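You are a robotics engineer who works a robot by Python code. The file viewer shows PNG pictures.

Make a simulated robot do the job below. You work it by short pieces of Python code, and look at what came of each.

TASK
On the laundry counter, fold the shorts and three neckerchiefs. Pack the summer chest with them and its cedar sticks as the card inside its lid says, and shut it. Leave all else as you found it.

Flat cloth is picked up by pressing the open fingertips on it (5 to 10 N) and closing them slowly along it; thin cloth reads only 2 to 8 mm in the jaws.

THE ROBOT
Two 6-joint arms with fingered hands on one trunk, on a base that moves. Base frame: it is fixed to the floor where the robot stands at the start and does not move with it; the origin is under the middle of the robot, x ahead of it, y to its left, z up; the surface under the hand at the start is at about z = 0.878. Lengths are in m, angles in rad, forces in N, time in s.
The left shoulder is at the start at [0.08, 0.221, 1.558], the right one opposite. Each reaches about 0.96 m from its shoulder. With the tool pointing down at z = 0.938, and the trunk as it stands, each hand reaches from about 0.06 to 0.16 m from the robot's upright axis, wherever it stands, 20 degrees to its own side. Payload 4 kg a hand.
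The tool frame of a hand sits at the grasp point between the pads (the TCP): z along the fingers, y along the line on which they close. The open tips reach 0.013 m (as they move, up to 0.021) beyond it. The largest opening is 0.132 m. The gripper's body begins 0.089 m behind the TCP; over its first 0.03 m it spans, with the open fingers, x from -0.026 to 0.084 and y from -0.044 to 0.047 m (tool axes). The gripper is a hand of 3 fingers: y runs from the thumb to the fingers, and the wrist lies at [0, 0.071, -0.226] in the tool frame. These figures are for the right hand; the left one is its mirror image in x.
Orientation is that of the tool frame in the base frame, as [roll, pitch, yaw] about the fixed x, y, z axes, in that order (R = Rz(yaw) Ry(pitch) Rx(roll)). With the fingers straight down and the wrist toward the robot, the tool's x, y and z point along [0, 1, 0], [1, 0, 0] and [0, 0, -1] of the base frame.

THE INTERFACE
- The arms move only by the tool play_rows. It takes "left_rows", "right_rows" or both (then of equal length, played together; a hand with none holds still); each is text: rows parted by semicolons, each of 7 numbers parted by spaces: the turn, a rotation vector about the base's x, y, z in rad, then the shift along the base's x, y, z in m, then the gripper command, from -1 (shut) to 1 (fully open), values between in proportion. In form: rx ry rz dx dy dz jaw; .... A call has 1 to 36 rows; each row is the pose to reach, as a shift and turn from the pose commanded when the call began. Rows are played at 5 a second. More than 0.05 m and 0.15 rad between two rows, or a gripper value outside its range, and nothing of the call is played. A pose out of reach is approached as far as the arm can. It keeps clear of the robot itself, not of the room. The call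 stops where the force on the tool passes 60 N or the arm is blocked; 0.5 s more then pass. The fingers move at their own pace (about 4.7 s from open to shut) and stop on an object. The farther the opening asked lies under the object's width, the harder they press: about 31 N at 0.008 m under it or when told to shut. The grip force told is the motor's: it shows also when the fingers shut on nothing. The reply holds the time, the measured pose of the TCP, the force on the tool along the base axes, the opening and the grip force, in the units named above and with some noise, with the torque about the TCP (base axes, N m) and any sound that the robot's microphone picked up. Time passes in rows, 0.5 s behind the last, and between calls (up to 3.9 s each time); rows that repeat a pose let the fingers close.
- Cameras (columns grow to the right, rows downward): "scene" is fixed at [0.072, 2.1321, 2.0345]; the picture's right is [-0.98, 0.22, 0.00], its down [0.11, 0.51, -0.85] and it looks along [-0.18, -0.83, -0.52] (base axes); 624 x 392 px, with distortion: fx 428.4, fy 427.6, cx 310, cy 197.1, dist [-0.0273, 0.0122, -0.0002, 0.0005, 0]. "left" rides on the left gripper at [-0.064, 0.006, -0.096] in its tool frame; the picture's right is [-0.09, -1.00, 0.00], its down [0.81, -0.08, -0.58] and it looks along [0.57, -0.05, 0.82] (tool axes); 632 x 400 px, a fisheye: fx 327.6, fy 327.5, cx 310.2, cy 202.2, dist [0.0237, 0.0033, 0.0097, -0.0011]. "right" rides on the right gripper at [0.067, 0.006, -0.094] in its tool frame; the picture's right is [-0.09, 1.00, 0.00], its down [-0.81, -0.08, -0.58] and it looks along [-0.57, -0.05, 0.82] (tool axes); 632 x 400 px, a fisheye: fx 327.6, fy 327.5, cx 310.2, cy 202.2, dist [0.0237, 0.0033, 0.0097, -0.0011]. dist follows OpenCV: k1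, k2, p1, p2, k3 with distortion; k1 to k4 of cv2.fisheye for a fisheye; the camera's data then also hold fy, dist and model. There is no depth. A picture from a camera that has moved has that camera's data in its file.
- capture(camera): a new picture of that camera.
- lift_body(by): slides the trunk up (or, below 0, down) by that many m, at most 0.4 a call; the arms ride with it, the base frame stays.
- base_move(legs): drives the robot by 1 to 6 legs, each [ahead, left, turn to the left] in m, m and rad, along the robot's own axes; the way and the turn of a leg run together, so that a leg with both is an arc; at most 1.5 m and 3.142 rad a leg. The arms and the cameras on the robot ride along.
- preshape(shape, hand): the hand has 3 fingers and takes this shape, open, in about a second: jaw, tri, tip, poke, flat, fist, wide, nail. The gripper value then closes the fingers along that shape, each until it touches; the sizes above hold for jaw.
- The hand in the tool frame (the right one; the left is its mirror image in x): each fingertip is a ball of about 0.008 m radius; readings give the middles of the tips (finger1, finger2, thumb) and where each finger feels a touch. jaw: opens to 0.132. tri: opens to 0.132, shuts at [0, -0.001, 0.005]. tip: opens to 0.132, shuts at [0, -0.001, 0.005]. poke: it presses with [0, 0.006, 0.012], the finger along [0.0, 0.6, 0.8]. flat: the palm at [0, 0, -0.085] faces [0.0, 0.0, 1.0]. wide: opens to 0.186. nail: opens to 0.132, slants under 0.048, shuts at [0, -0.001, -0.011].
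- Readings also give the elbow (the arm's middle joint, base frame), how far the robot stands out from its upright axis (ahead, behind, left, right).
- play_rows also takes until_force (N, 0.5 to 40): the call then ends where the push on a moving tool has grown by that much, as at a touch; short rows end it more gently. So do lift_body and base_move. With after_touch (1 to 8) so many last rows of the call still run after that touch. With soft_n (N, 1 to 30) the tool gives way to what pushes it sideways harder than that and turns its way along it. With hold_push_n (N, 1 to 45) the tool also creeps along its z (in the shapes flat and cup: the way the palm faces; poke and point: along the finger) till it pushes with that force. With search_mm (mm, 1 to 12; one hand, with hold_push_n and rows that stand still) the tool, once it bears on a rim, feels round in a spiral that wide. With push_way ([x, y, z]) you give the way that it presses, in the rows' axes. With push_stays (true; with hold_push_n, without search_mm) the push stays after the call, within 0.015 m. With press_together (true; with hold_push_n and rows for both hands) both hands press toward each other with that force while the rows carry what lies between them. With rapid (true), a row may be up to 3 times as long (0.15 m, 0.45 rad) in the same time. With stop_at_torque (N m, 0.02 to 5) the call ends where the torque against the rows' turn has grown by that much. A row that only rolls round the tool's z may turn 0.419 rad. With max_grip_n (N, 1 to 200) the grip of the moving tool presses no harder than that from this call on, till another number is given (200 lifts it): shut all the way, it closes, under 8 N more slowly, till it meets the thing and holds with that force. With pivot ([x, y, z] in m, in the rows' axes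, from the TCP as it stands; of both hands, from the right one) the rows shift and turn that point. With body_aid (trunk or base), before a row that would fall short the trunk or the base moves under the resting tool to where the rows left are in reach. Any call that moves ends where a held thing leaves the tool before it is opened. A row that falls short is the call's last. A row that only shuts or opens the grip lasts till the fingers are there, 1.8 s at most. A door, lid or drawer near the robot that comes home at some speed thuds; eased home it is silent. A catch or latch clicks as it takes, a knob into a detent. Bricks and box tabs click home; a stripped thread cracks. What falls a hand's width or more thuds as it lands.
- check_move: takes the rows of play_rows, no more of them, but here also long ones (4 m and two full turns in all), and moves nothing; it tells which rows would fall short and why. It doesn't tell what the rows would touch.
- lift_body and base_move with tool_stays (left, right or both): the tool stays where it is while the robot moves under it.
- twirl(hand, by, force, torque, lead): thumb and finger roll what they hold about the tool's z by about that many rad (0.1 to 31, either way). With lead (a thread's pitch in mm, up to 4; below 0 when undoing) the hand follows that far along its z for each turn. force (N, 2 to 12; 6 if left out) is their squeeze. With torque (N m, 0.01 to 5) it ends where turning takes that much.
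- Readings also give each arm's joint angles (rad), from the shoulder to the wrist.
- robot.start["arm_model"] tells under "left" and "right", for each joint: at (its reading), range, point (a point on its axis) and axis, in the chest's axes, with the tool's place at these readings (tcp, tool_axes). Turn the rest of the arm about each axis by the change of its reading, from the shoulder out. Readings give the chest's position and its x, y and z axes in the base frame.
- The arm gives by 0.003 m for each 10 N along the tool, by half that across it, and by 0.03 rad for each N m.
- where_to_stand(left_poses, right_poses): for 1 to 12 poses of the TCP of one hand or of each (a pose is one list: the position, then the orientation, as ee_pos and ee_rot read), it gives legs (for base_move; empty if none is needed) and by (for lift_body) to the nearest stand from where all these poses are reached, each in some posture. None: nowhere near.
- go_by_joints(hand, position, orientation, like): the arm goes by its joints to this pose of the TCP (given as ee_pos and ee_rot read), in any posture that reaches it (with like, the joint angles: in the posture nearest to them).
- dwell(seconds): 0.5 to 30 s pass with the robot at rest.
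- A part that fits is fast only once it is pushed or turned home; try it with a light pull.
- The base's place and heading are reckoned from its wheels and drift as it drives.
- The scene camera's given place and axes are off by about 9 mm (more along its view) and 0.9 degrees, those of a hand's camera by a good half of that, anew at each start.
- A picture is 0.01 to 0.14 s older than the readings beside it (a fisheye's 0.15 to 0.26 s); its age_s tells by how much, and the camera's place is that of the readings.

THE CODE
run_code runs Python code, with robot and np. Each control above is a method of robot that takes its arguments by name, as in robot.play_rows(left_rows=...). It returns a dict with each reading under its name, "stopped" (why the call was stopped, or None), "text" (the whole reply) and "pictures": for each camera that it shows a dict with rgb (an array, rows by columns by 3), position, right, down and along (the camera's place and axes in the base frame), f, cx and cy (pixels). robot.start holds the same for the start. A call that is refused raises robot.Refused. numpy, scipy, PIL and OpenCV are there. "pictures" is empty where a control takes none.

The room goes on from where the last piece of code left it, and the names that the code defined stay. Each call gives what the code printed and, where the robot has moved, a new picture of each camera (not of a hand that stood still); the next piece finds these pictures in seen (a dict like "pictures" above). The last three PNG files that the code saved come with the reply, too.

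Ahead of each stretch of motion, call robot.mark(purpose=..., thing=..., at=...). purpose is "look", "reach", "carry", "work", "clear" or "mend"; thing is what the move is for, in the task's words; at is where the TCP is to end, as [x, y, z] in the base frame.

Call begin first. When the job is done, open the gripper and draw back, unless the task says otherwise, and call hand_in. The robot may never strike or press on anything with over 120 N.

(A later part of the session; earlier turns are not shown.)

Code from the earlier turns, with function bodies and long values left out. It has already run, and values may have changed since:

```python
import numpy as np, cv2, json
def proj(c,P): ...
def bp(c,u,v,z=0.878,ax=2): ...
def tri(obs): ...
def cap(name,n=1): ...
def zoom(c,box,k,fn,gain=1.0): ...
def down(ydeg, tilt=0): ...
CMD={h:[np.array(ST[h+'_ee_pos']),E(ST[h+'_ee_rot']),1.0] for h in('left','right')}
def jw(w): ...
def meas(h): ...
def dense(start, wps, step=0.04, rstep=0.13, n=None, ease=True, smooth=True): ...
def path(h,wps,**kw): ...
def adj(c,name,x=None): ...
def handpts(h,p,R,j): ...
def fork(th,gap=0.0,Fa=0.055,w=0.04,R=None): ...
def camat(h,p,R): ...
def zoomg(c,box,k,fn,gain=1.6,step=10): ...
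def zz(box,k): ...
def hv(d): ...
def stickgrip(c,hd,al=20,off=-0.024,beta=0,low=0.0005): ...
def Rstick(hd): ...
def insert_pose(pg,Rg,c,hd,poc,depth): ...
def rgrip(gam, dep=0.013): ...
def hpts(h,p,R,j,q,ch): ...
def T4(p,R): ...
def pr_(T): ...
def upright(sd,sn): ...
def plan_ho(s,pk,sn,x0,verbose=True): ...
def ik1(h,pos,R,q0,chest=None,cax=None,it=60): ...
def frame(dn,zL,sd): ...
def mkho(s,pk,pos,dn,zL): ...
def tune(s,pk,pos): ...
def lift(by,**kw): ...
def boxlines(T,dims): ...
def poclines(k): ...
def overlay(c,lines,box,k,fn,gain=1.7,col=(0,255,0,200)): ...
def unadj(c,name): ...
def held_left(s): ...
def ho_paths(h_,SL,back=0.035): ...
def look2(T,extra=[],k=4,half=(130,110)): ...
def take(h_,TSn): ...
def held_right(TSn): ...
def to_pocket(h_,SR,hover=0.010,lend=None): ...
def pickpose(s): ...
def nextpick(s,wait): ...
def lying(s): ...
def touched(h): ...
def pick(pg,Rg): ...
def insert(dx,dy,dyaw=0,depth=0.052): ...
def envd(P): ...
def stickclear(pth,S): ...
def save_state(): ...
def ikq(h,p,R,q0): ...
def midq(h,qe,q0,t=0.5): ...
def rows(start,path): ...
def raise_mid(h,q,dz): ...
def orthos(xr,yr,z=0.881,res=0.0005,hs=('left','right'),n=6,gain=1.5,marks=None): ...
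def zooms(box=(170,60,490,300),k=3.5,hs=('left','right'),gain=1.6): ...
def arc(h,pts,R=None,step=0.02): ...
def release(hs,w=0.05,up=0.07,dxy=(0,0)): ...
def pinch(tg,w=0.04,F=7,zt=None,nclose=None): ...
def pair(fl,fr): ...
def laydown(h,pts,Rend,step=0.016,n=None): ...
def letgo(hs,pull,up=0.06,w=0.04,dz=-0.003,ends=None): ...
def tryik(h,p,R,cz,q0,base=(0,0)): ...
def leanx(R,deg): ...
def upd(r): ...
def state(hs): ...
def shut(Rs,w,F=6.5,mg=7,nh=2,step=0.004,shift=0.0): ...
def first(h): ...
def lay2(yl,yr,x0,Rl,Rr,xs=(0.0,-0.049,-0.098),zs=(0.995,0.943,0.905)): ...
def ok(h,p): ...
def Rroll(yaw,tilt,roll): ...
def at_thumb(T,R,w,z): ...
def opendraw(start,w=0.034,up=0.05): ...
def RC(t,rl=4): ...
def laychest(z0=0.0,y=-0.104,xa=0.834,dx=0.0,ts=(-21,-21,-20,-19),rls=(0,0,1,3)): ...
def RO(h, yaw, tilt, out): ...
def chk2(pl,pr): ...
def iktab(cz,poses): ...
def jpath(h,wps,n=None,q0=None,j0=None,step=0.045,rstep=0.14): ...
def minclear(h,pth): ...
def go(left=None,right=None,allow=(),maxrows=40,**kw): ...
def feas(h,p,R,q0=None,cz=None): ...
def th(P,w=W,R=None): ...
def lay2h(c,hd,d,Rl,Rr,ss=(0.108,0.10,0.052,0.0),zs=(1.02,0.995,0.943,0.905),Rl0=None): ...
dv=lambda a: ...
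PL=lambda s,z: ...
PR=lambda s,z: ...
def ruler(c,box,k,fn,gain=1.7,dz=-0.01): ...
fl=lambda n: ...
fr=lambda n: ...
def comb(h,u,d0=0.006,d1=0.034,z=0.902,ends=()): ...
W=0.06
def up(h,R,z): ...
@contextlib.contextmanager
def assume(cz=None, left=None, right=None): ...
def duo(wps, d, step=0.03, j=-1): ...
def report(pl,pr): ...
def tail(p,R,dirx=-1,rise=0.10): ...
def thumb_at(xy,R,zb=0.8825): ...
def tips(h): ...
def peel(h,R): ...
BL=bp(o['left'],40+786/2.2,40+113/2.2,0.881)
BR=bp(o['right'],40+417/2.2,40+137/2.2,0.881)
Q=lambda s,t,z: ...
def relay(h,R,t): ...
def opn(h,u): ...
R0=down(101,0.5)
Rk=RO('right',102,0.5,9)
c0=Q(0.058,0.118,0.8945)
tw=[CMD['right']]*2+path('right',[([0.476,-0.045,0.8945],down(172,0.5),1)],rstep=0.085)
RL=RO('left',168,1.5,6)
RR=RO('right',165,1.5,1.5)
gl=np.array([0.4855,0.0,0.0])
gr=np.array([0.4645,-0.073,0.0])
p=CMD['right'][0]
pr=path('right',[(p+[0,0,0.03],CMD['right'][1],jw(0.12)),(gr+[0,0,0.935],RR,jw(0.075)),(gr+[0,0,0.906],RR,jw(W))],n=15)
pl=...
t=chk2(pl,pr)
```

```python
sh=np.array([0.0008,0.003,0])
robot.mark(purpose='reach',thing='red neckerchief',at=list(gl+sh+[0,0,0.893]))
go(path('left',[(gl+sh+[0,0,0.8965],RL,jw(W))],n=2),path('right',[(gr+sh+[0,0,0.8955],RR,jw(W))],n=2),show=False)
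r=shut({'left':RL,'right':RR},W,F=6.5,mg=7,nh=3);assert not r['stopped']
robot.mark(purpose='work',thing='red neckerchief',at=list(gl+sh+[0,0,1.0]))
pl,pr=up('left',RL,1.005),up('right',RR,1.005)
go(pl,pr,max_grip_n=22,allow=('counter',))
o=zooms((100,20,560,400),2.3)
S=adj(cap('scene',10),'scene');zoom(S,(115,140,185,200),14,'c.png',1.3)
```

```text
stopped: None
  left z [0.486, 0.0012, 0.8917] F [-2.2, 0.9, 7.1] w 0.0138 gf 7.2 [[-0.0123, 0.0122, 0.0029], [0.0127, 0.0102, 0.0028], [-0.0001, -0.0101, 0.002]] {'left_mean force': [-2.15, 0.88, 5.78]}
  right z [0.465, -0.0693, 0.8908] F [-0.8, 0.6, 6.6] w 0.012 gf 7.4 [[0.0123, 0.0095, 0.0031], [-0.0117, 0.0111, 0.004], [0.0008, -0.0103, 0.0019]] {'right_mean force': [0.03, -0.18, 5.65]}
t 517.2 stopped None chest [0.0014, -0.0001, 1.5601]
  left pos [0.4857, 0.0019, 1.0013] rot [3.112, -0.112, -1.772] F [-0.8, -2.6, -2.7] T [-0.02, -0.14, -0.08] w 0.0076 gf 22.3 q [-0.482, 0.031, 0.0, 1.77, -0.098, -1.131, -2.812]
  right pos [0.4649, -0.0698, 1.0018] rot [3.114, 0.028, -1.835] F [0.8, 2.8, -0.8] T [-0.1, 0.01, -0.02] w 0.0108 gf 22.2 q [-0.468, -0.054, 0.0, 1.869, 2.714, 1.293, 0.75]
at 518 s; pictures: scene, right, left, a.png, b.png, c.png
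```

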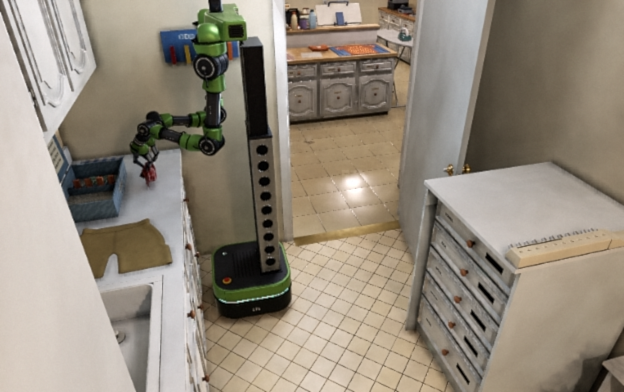

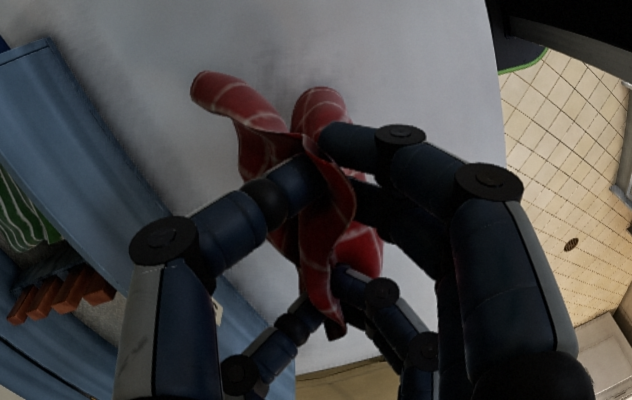

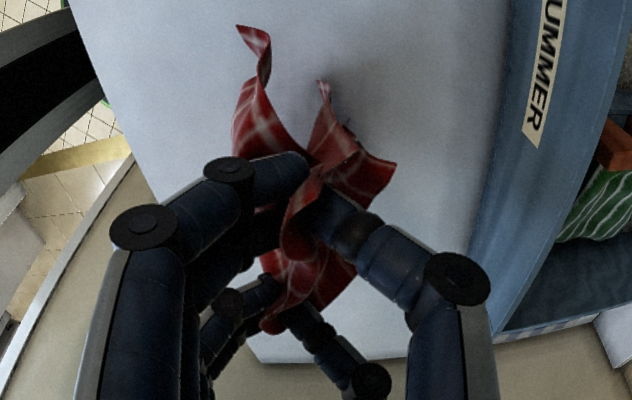

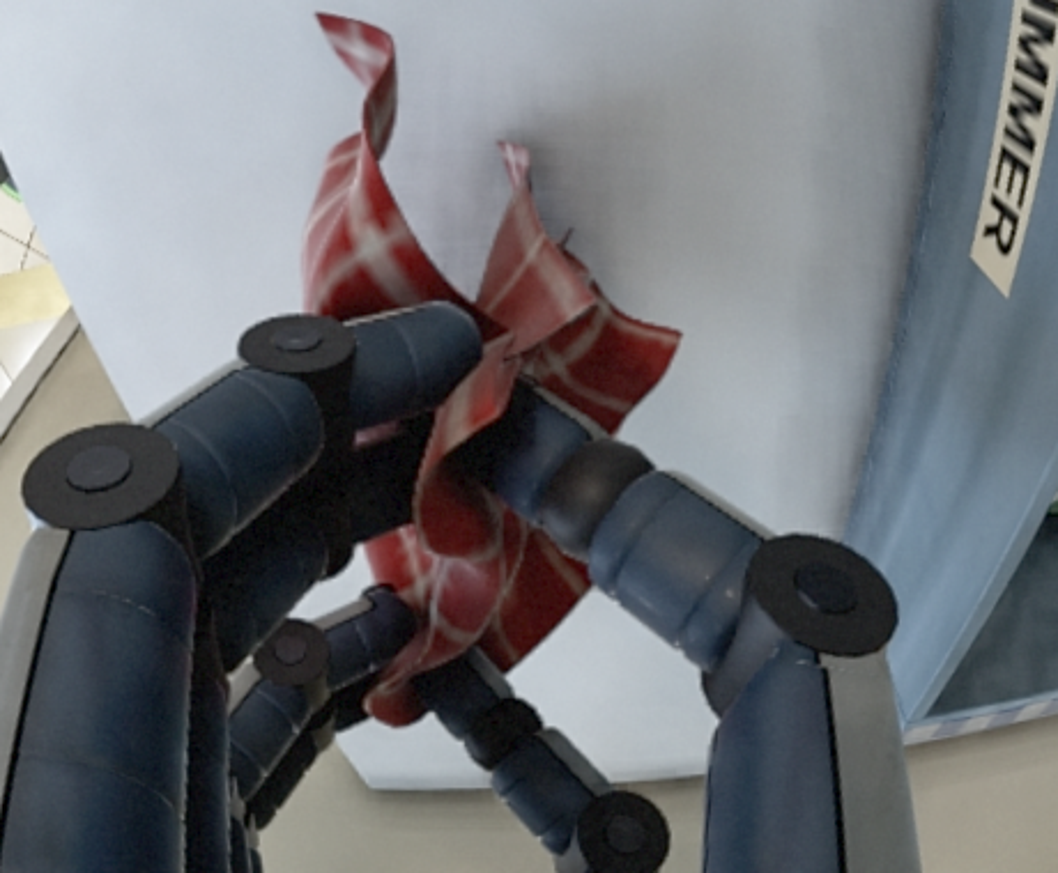

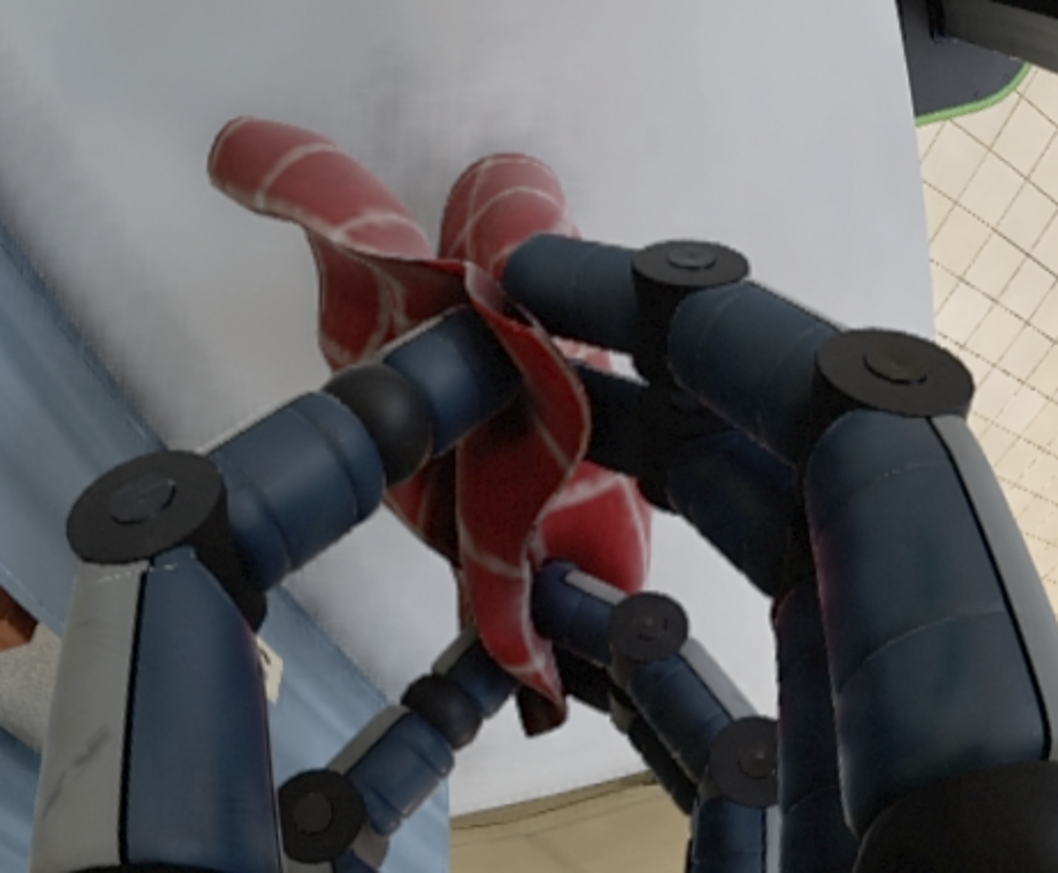

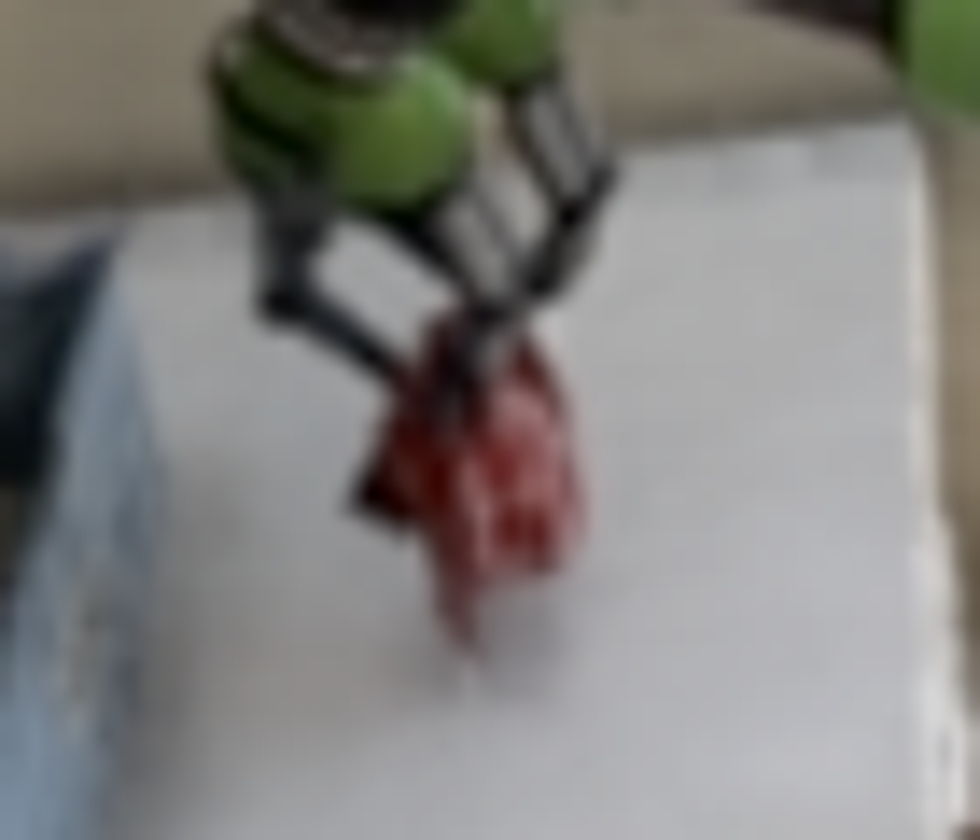

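```python
S=adj(cap('scene',30),'scene');zoom(S,(135,155,165,195),26,'c.png',1.6)
for nm,(x,y) in {'nearTop':(318,13),'mid':(500,143),'tiny':(573,228),'farTop':(682,333)}.items():
    uv=(100+x/2.3,20+y/2.3)
    print(nm,[(z,np.round(bp(o['left'],*uv,z)[:2],3).tolist(),np.round((proj(S,bp(o['left'],*uv,z)[None])[0]-(135,155))*26).tolist()) for z in (0.885,0.90,0.92,0.94)])
for nm,(x,y) in {'farR':(225,130),'nearR':(505,157)}.items():
    uv=(100+x/2.3,20+y/2.3)
    print(nm,[(z,np.round(bp(o['right'],*uv,z)[:2],3).tolist(),np.round((proj(S,bp(o['right'],*uv,z)[None])[0]-(135,155))*26).tolist()) for z in (0.885,0.90,0.92,0.94)])
L=adj(cap('left',12),'left');zoom(L,(220,10,420,250),4.2,'a.png',1.8)
Rr=adj(cap('right',12),'right');zoom(Rr,(230,130,410,350),4.5,'b.png',2.2)
```

```text
nearTop [(0.885, [0.443, 0.049], [575.0, 909.0]), (0.9, [0.447, 0.051], [540.0, 853.0]), (0.92, [0.452, 0.054], [493.0, 778.0]), (0.94, [0.458, 0.057], [445.0, 702.0])]
mid [(0.885, [0.488, 0.005], [368.0, 828.0]), (0.9, [0.489, 0.01], [347.0, 778.0]), (0.92, [0.49, 0.018], [319.0, 711.0]), (0.94, [0.491, 0.025], [291.0, 643.0])]
tiny [(0.885, [0.507, -0.024], [285.0, 770.0]), (0.9, [0.507, -0.017], [270.0, 725.0]), (0.92, [0.506, -0.006], [249.0, 663.0]), (0.94, [0.505, 0.004], [229.0, 601.0])]
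farTop [(0.885, [0.543, -0.065], [131.0, 694.0]), (0.9, [0.54, -0.055], [126.0, 654.0]), (0.92, [0.535, -0.041], [120.0, 600.0]), (0.94, [0.531, -0.027], [114.0, 545.0])]
farR [(0.885, [0.536, -0.105], [184.0, 603.0]), (0.9, [0.53, -0.107], [200.0, 534.0]), (0.92, [0.522, -0.109], [221.0, 443.0]), (0.94, [0.514, -0.112], [241.0, 351.0])]
nearR [(0.885, [0.462, -0.065], [526.0, 654.0]), (0.9, [0.461, -0.07], [519.0, 582.0]), (0.92, [0.46, -0.076], [509.0, 485.0]), (0.94, [0.459, -0.082], [499.0, 388.0])]
at 518 s; pictures: c.png, a.png, b.png
```

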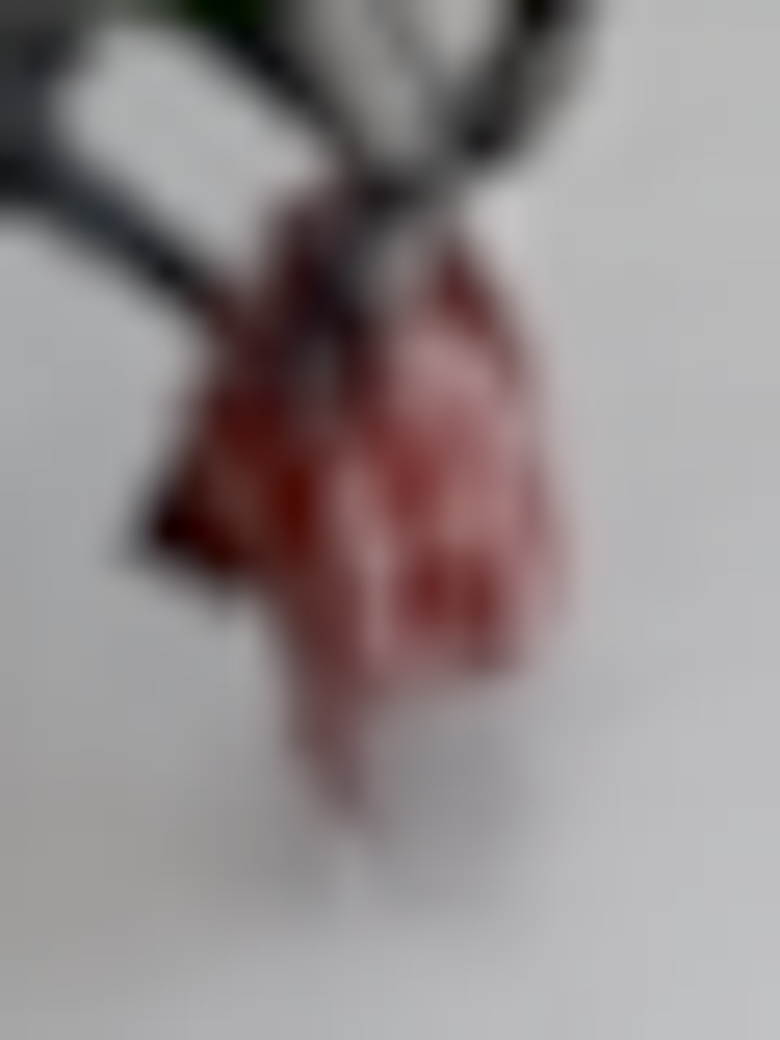

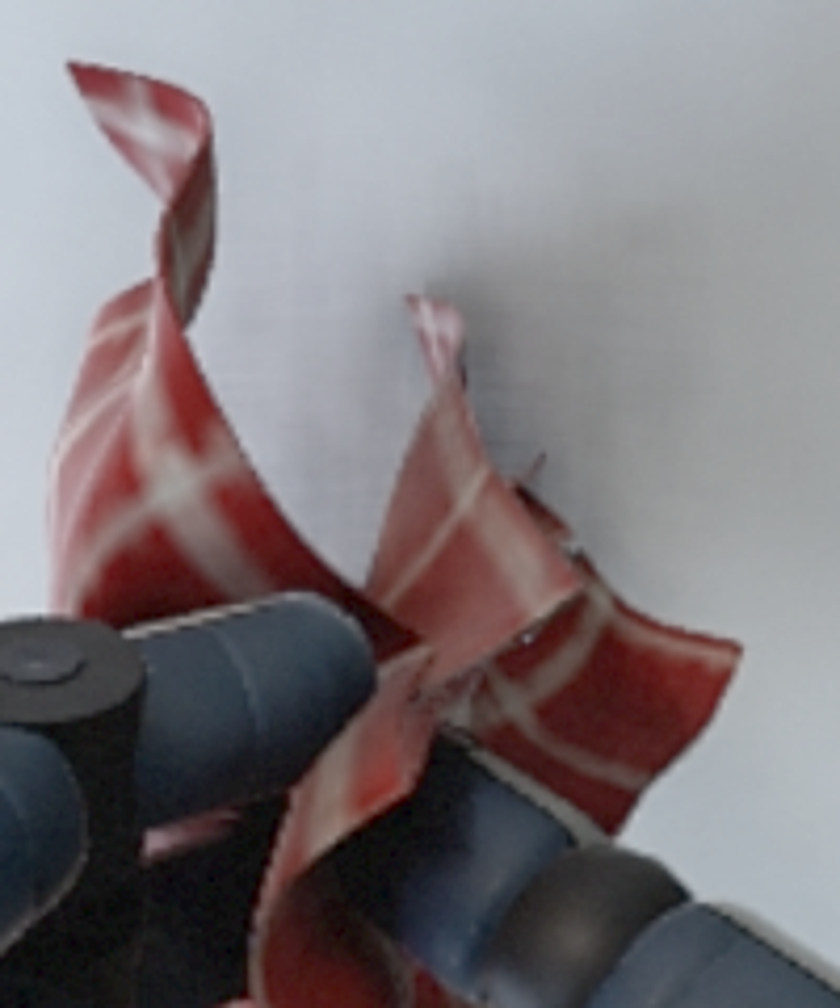

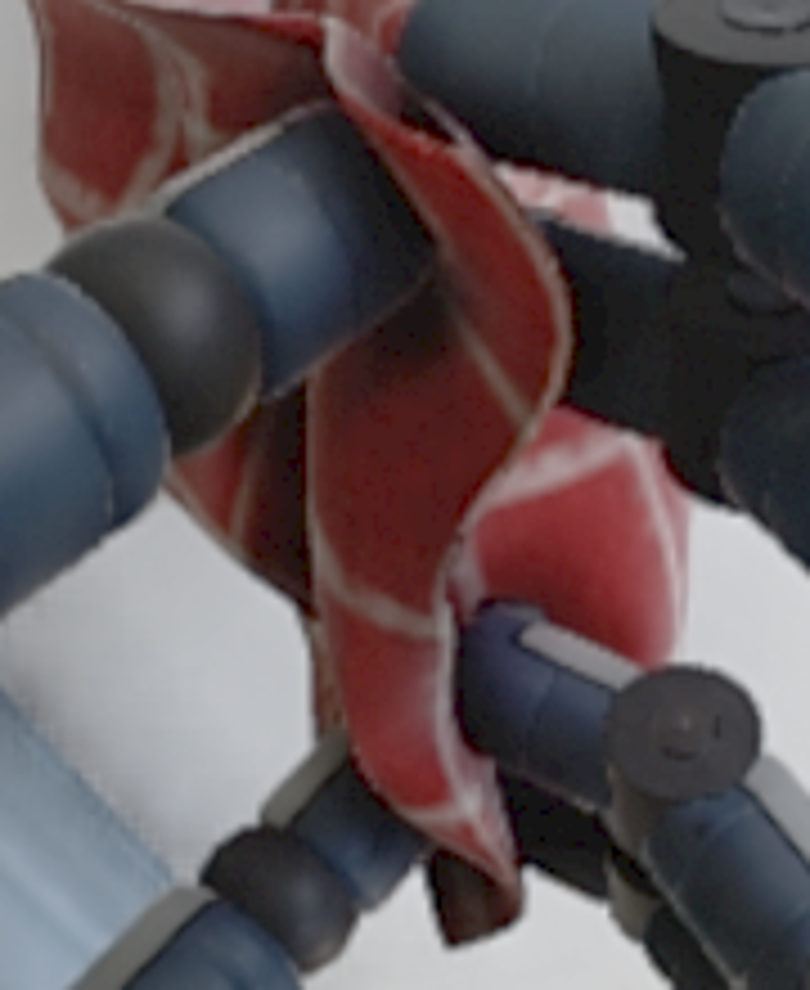

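```python
c=(CMD['left'][0]+CMD['right'][0])/2;ud=np.array([np.cos(np.radians(168)),np.sin(np.radians(168)),0]);D=0.073
C=lambda s,z:np.r_[(c+ud*s)[:2],z]
RLq,RRq=RO('left',170,0,7),RO('right',167,0,2)
a,b=duo([(C(-0.05,1.012),166,RL,RR)],D,step=0.02)
with assume(None,a,b):
    a2,b2=duo([(C(-0.03,0.99),167,RL,RR),(C(0.01,0.962),168,RLq,RRq),(C(0.06,0.945),168,RLq,RRq),(C(0.085,0.925),168,RLq,RRq)],D,step=0.014)
a+=a2;b+=b2;report(a,b);t=chk2(a,b);print(t);assert 'every row' in t
robot.mark(purpose='mend',thing='red neckerchief',at=list(a[-1][0]))
go(a,b)
o=zooms((100,20,560,400),2.3)
S=adj(cap('scene',16),'scene');zoom(S,(135,165,180,205),20,'c.png',1.4)
```

```text
left n 17 bad rows [] maxerr 0.0002 max dq 0.05 qend [-0.56 -0.21  1.78 -0.2  -0.9  -2.64] q5 range -1.14 -0.9 wrist [0.34 0.03 1.15] [0.47 0.06 1.24]
     {}
right n 17 bad rows [] maxerr 0.0002 max dq 0.04 qend [-0.65 -0.23  1.81  2.59  1.13  1.01] q5 range 1.13 1.3 wrist [ 0.31 -0.07  1.15] [ 0.45 -0.04  1.24]
     {}
   arms apart: (-0.005, 1, (np.int64(13), np.int64(13)))
every row is in reach
t 521.5 stopped None chest [0.0007, -0.0001, 1.56]
  left pos [0.3995, 0.0194, 0.9217] rot [3.138, -0.119, -1.741] F [-0.7, -1.8, -2.2] T [0.0, -0.2, -0.03] w 0.0076 gf 22.3 q [-0.569, -0.206, 0.0, 1.773, -0.213, -0.892, -2.625]
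  right pos [0.3847, -0.0531, 0.9224] rot [3.136, 0.035, -1.8] F [0.8, 2.1, 0.1] T [-0.08, 0.09, 0.0] w 0.0099 gf 22.2 q [-0.644, -0.23, 0.0, 1.801, 2.59, 1.126, 1.012]
at 521 s; pictures: scene, right, left, a.png, b.png, c.png
```

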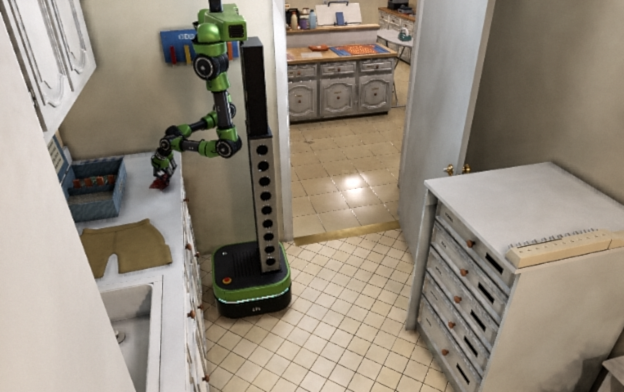

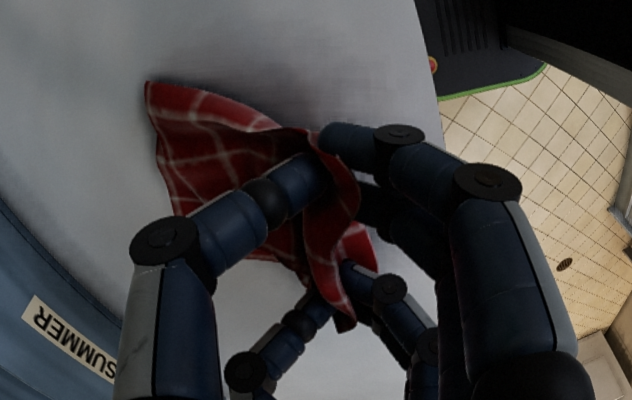

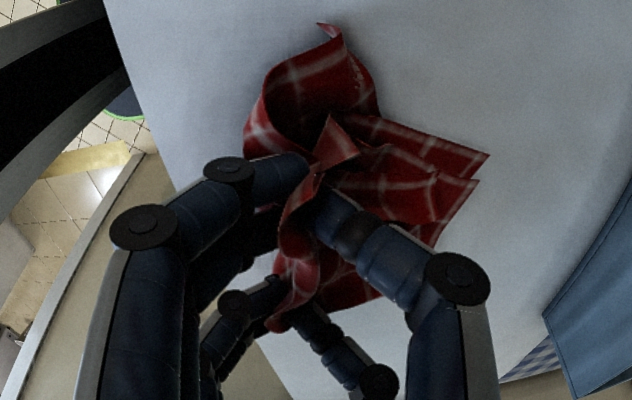

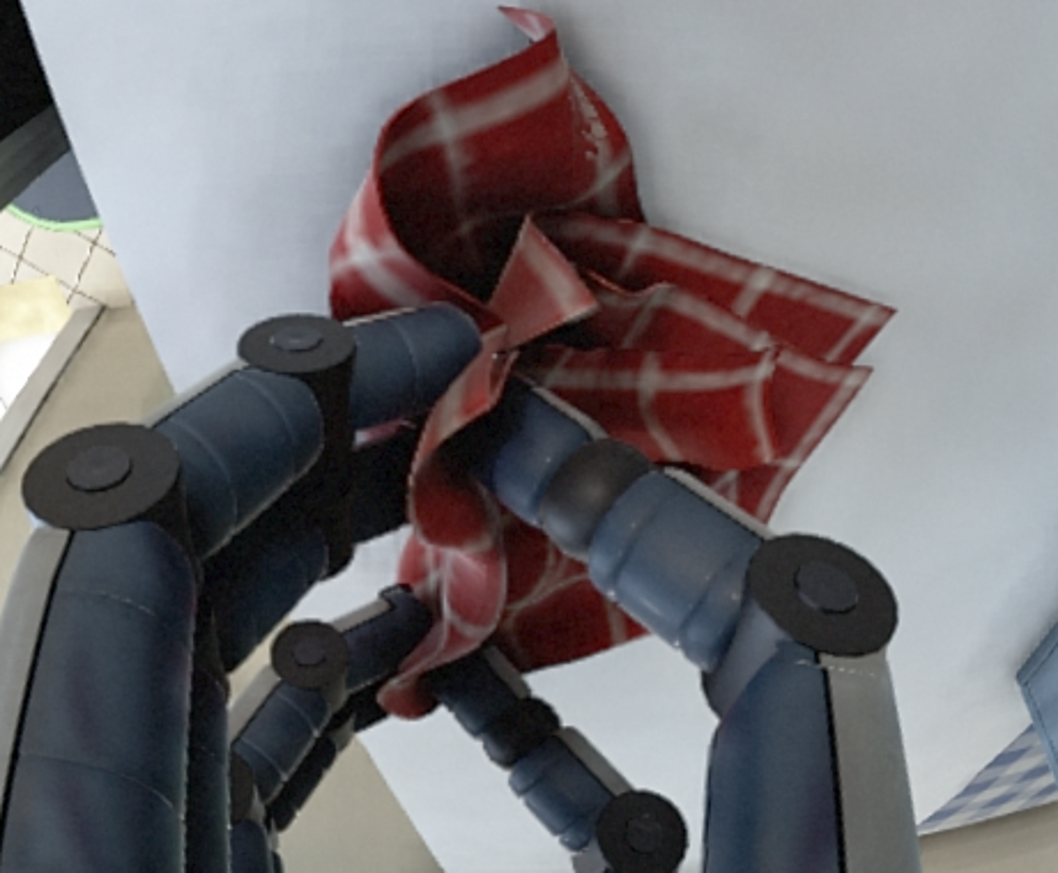

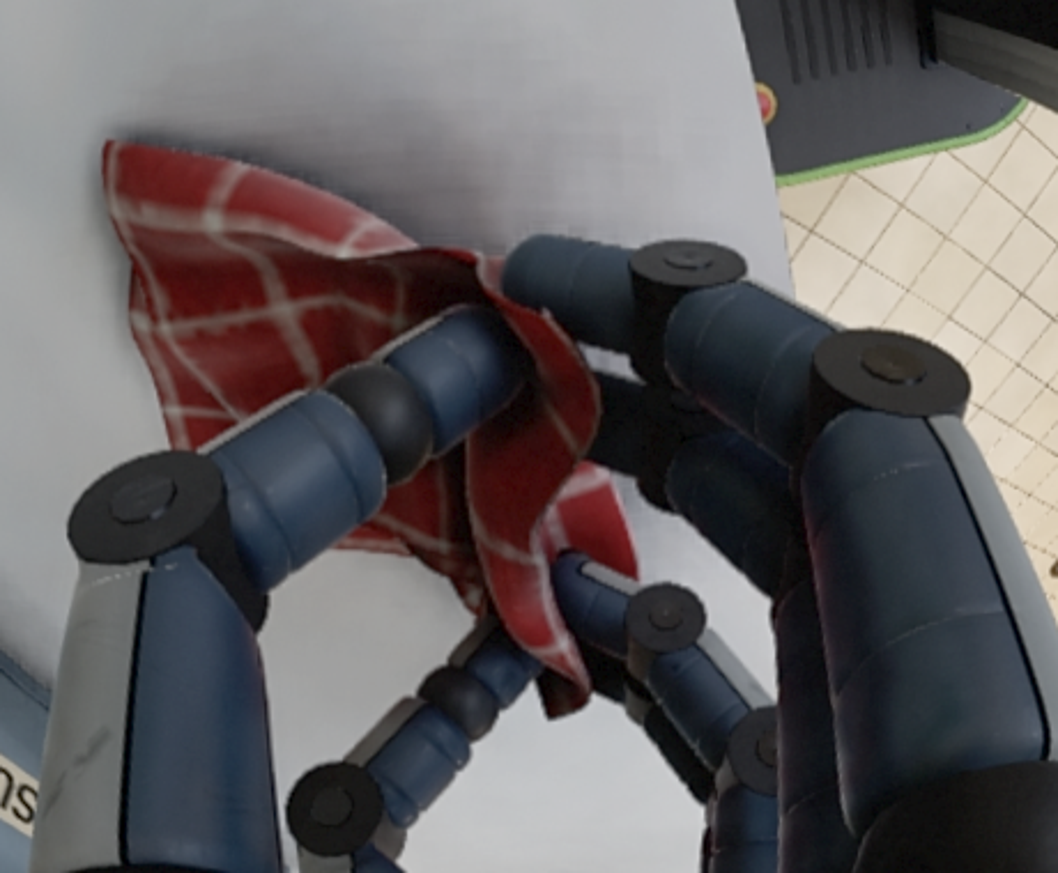

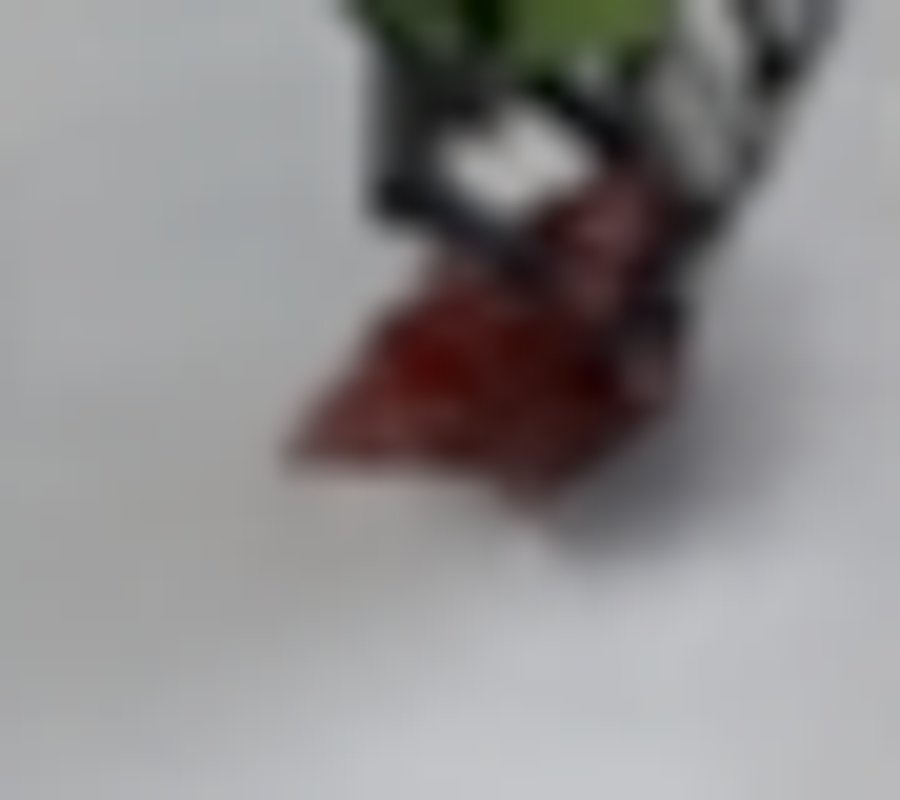

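```python
o=orthos((0.35,0.55),(-0.12,0.12),z=0.882,res=0.00025,gain=1.7,n=10)
```

```text
at 521 s; pictures: a.png, b.png
```

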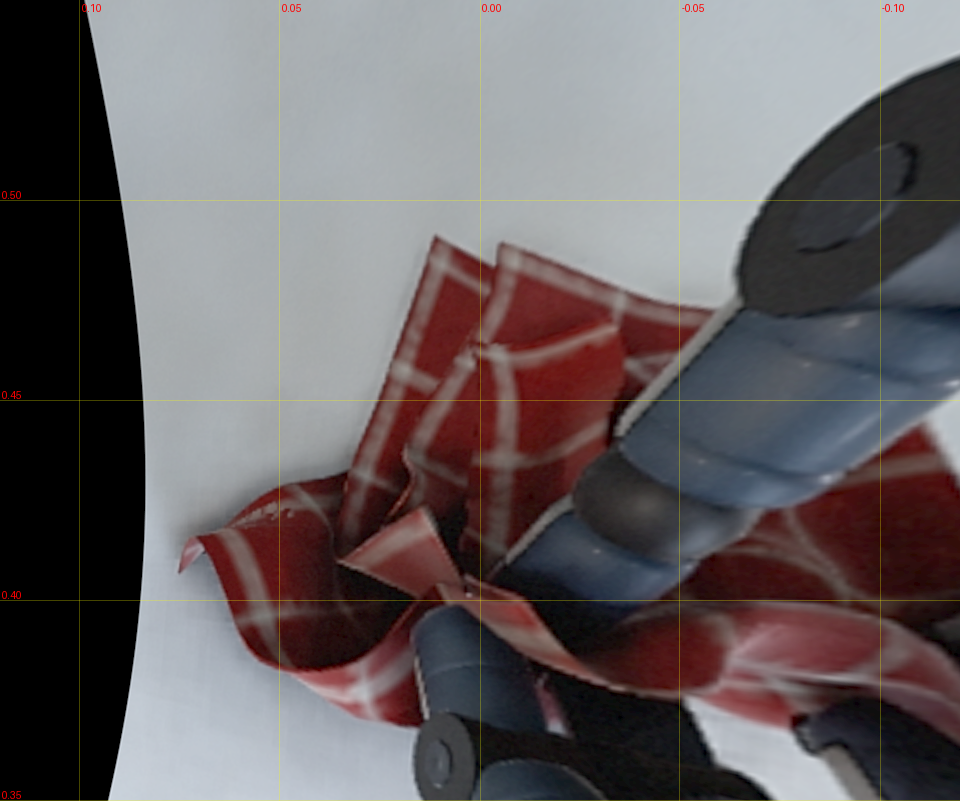

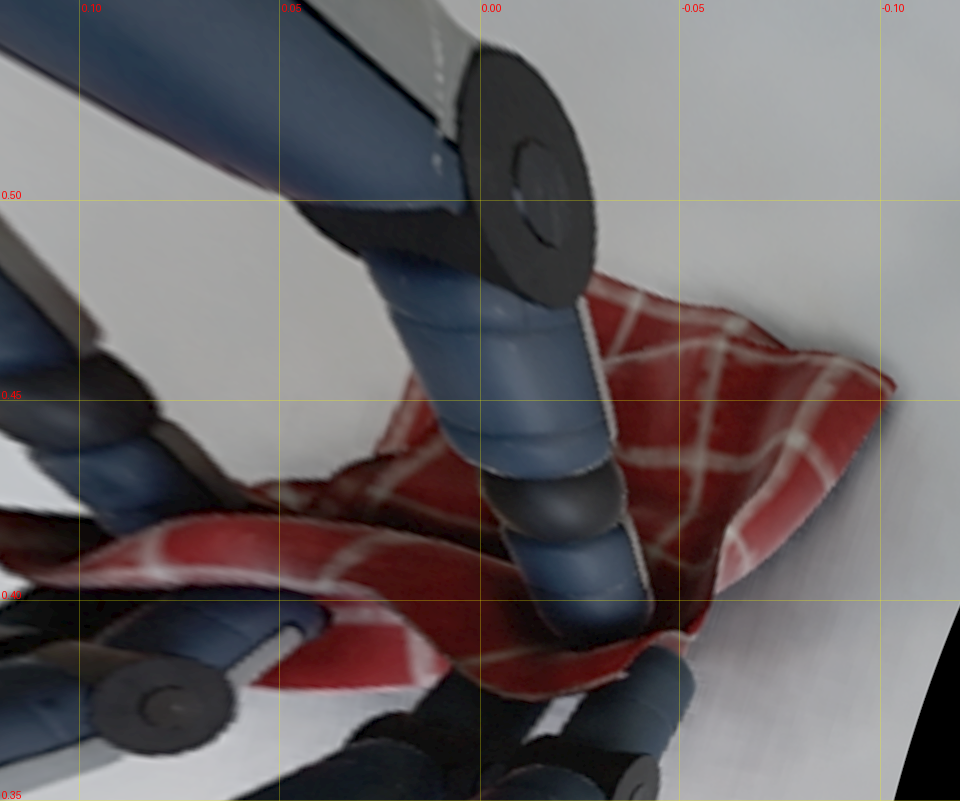

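```python
D=0.072
RLh,RRh=RO('left',170,-30,7),RO('right',168,-30,2)
RLm,RRm=RO('left',170,-15,7),RO('right',168,-15,2)
a,b=duo([(C(0.06,0.975)+[0,-0.005,0],168,RLm,RRm),(C(0.0,1.02)+[0,-0.02,0],168,RLh,RRh),(C(-0.055,1.025)+[0,-0.03,0],168,RLh,RRh)],D,step=0.02)
report(a,b);t=chk2(a,b);print(t);assert 'every row' in t
robot.mark(purpose='mend',thing='red neckerchief',at=list(a[-1][0]))
go(a,b)
o=zooms((100,0,560,400),2.2)
S=adj(cap('scene',16),'scene');zoom(S,(120,148,165,193),20,'c.png',1.4)
```

```text
left n 11 bad rows [] maxerr 0.0002 max dq 0.08 qend [-0.61 -0.07  1.75 -0.62 -0.56 -2.37] q5 range -0.87 -0.56 wrist [0.3  0.02 1.16] [0.37 0.06 1.18]
     {}
right n 11 bad rows [] maxerr 0.0000 max dq 0.09 qend [-0.47 -0.21  1.89  2.21  0.79  1.05] q5 range 0.79 1.13 wrist [ 0.28 -0.08  1.16] [ 0.35 -0.04  1.19]
     {}
   arms apart: (-0.003, 7, (np.int64(13), np.int64(13)))
every row is in reach
t 524.1 stopped None chest [0.0013, -0.0002, 1.5601]
  left pos [0.5365, -0.0396, 1.021] rot [-2.62, -0.109, -1.806] F [-2.0, -2.2, -3.4] T [-0.04, -0.65, 0.03] w 0.0074 gf 22.0 q [-0.609, -0.073, 0.0, 1.747, -0.623, -0.557, -2.36]
  right pos [0.5222, -0.1119, 1.0216] rot [-2.625, 0.027, -1.761] F [0.3, 1.9, 0.0] T [-0.06, 0.03, -0.03] w 0.0092 gf 21.9 q [-0.471, -0.209, 0.0, 1.883, 2.21, 0.787, 1.047]
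at 524 s; pictures: scene, right, left, a.png, b.png, c.png
```

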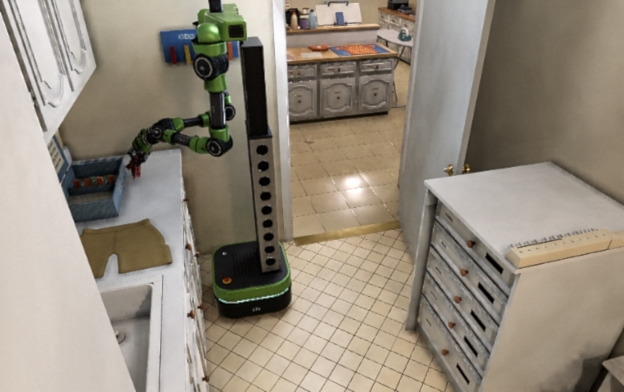

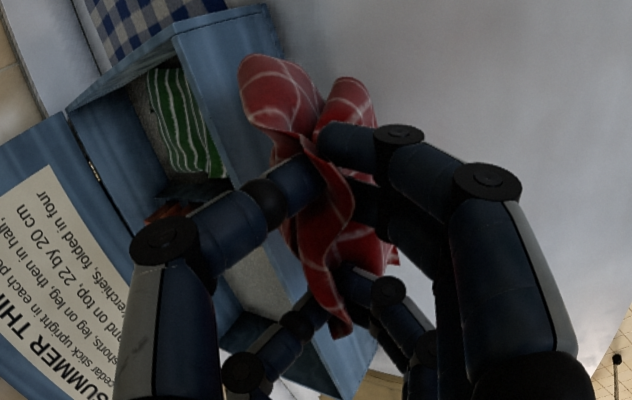

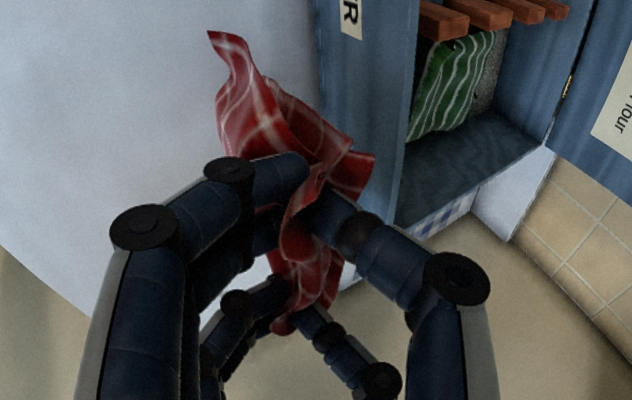

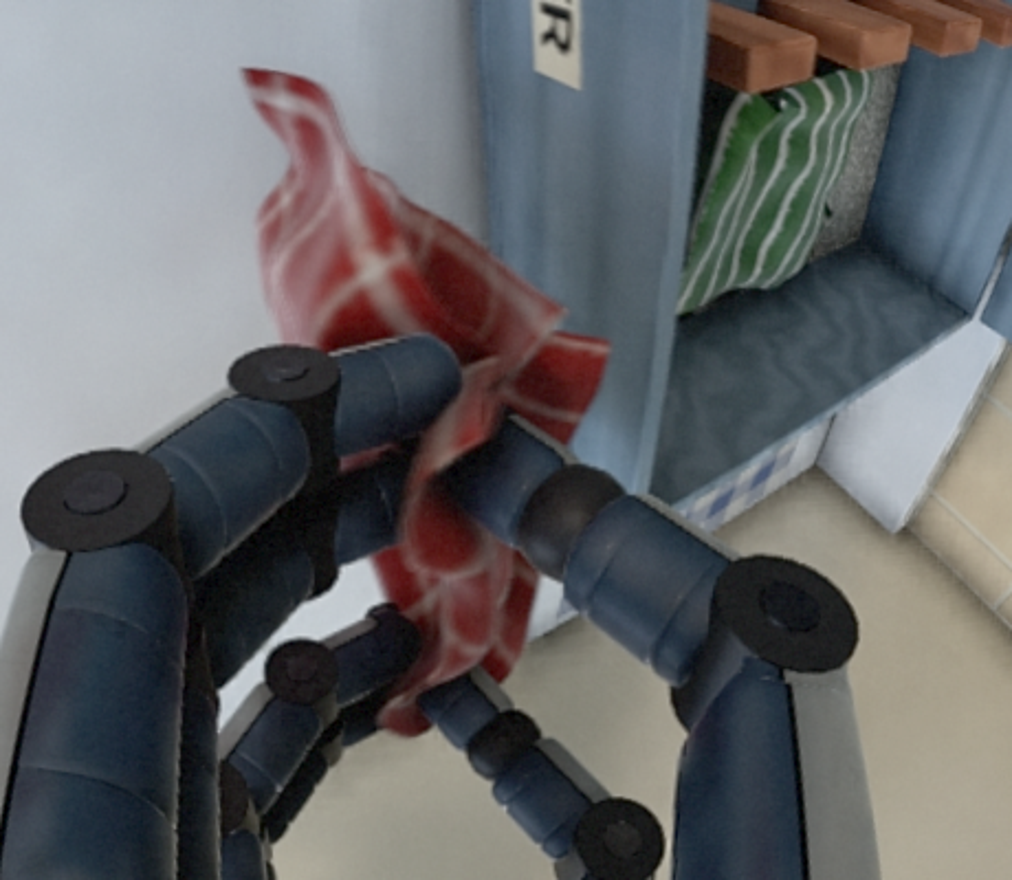

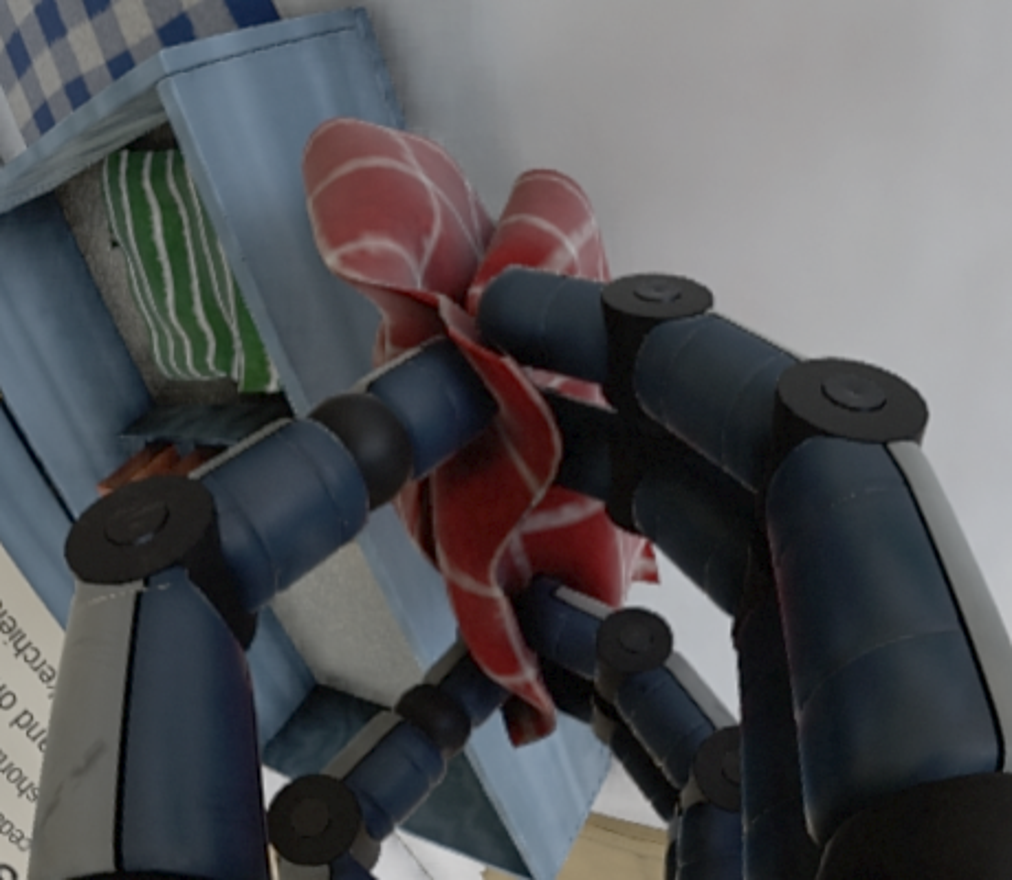

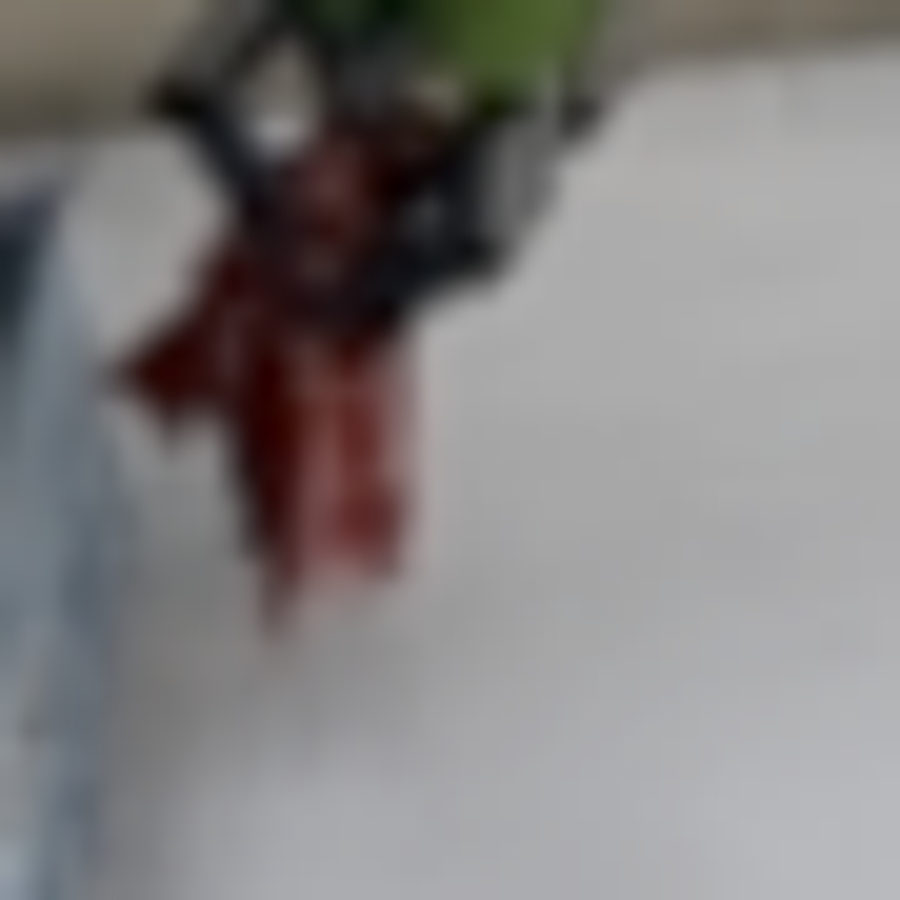

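```python
print(tri([(o['left'],100+243/2.2,68/2.2),(S,120+393/20,148+575/20)]))
c1=(CMD['left'][0]+CMD['right'][0])/2
a,b=duo([(c1+[-0.012,0.006,-0.035],168,RLh,RRh),(c1+[-0.05,0.024,-0.062],168,RLh,RRh),(c1+[-0.095,0.042,-0.08],168,RO('left',170,-24,7),RO('right',168,-24,2)),(c1+[-0.125,0.05,-0.10],168,RLm,RRm)],D,step=0.014)
report(a,b);t=chk2(a,b);print(t);assert 'every row' in t
go(a,b)
o=orthos((0.35,0.57),(-0.14,0.11),z=0.882,res=0.00027,gain=1.7,n=10)
zoom(o['left'],(160,0,520,330),2.8,'c.png',1.7)
```

```text
(array([0.5258, 0.0104, 0.954 ]), [0.003157065527092536, 0.003151788844095421])
left n 14 bad rows [] maxerr 0.0002 max dq 0.09 qend [-0.65 -0.29  1.78 -0.52 -0.62 -2.35] q5 range -0.62 -0.45 wrist [0.29 0.02 1.12] [0.37 0.06 1.18]
     {}
right n 14 bad rows [] maxerr 0.0001 max dq 0.07 qend [-0.75 -0.3   1.79  2.25  1.    1.28] q5 range 0.76 1.0 wrist [ 0.27 -0.08  1.12] [ 0.35 -0.04  1.18]
     {}
   arms apart: (-0.003, 0, (np.int64(13), np.int64(13)))
every row is in reach
t 527.6 stopped None chest [0.0007, -0.0001, 1.5601]
  left pos [0.4113, 0.0101, 0.9213] rot [-2.881, -0.121, -1.774] F [-1.3, -1.9, -2.6] T [0.04, -0.41, 0.0] w 0.0074 gf 22.4 q [-0.651, -0.29, 0.0, 1.765, -0.532, -0.611, -2.332]
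  right pos [0.3966, -0.0616, 0.9219] rot [-2.883, 0.03, -1.77] F [0.7, 1.4, 0.5] T [-0.04, 0.11, 0.0] w 0.0092 gf 21.7 q [-0.75, -0.304, 0.0, 1.782, 2.25, 1.0, 1.283]
at 528 s; pictures: scene, right, left, a.png, b.png, c.png
```

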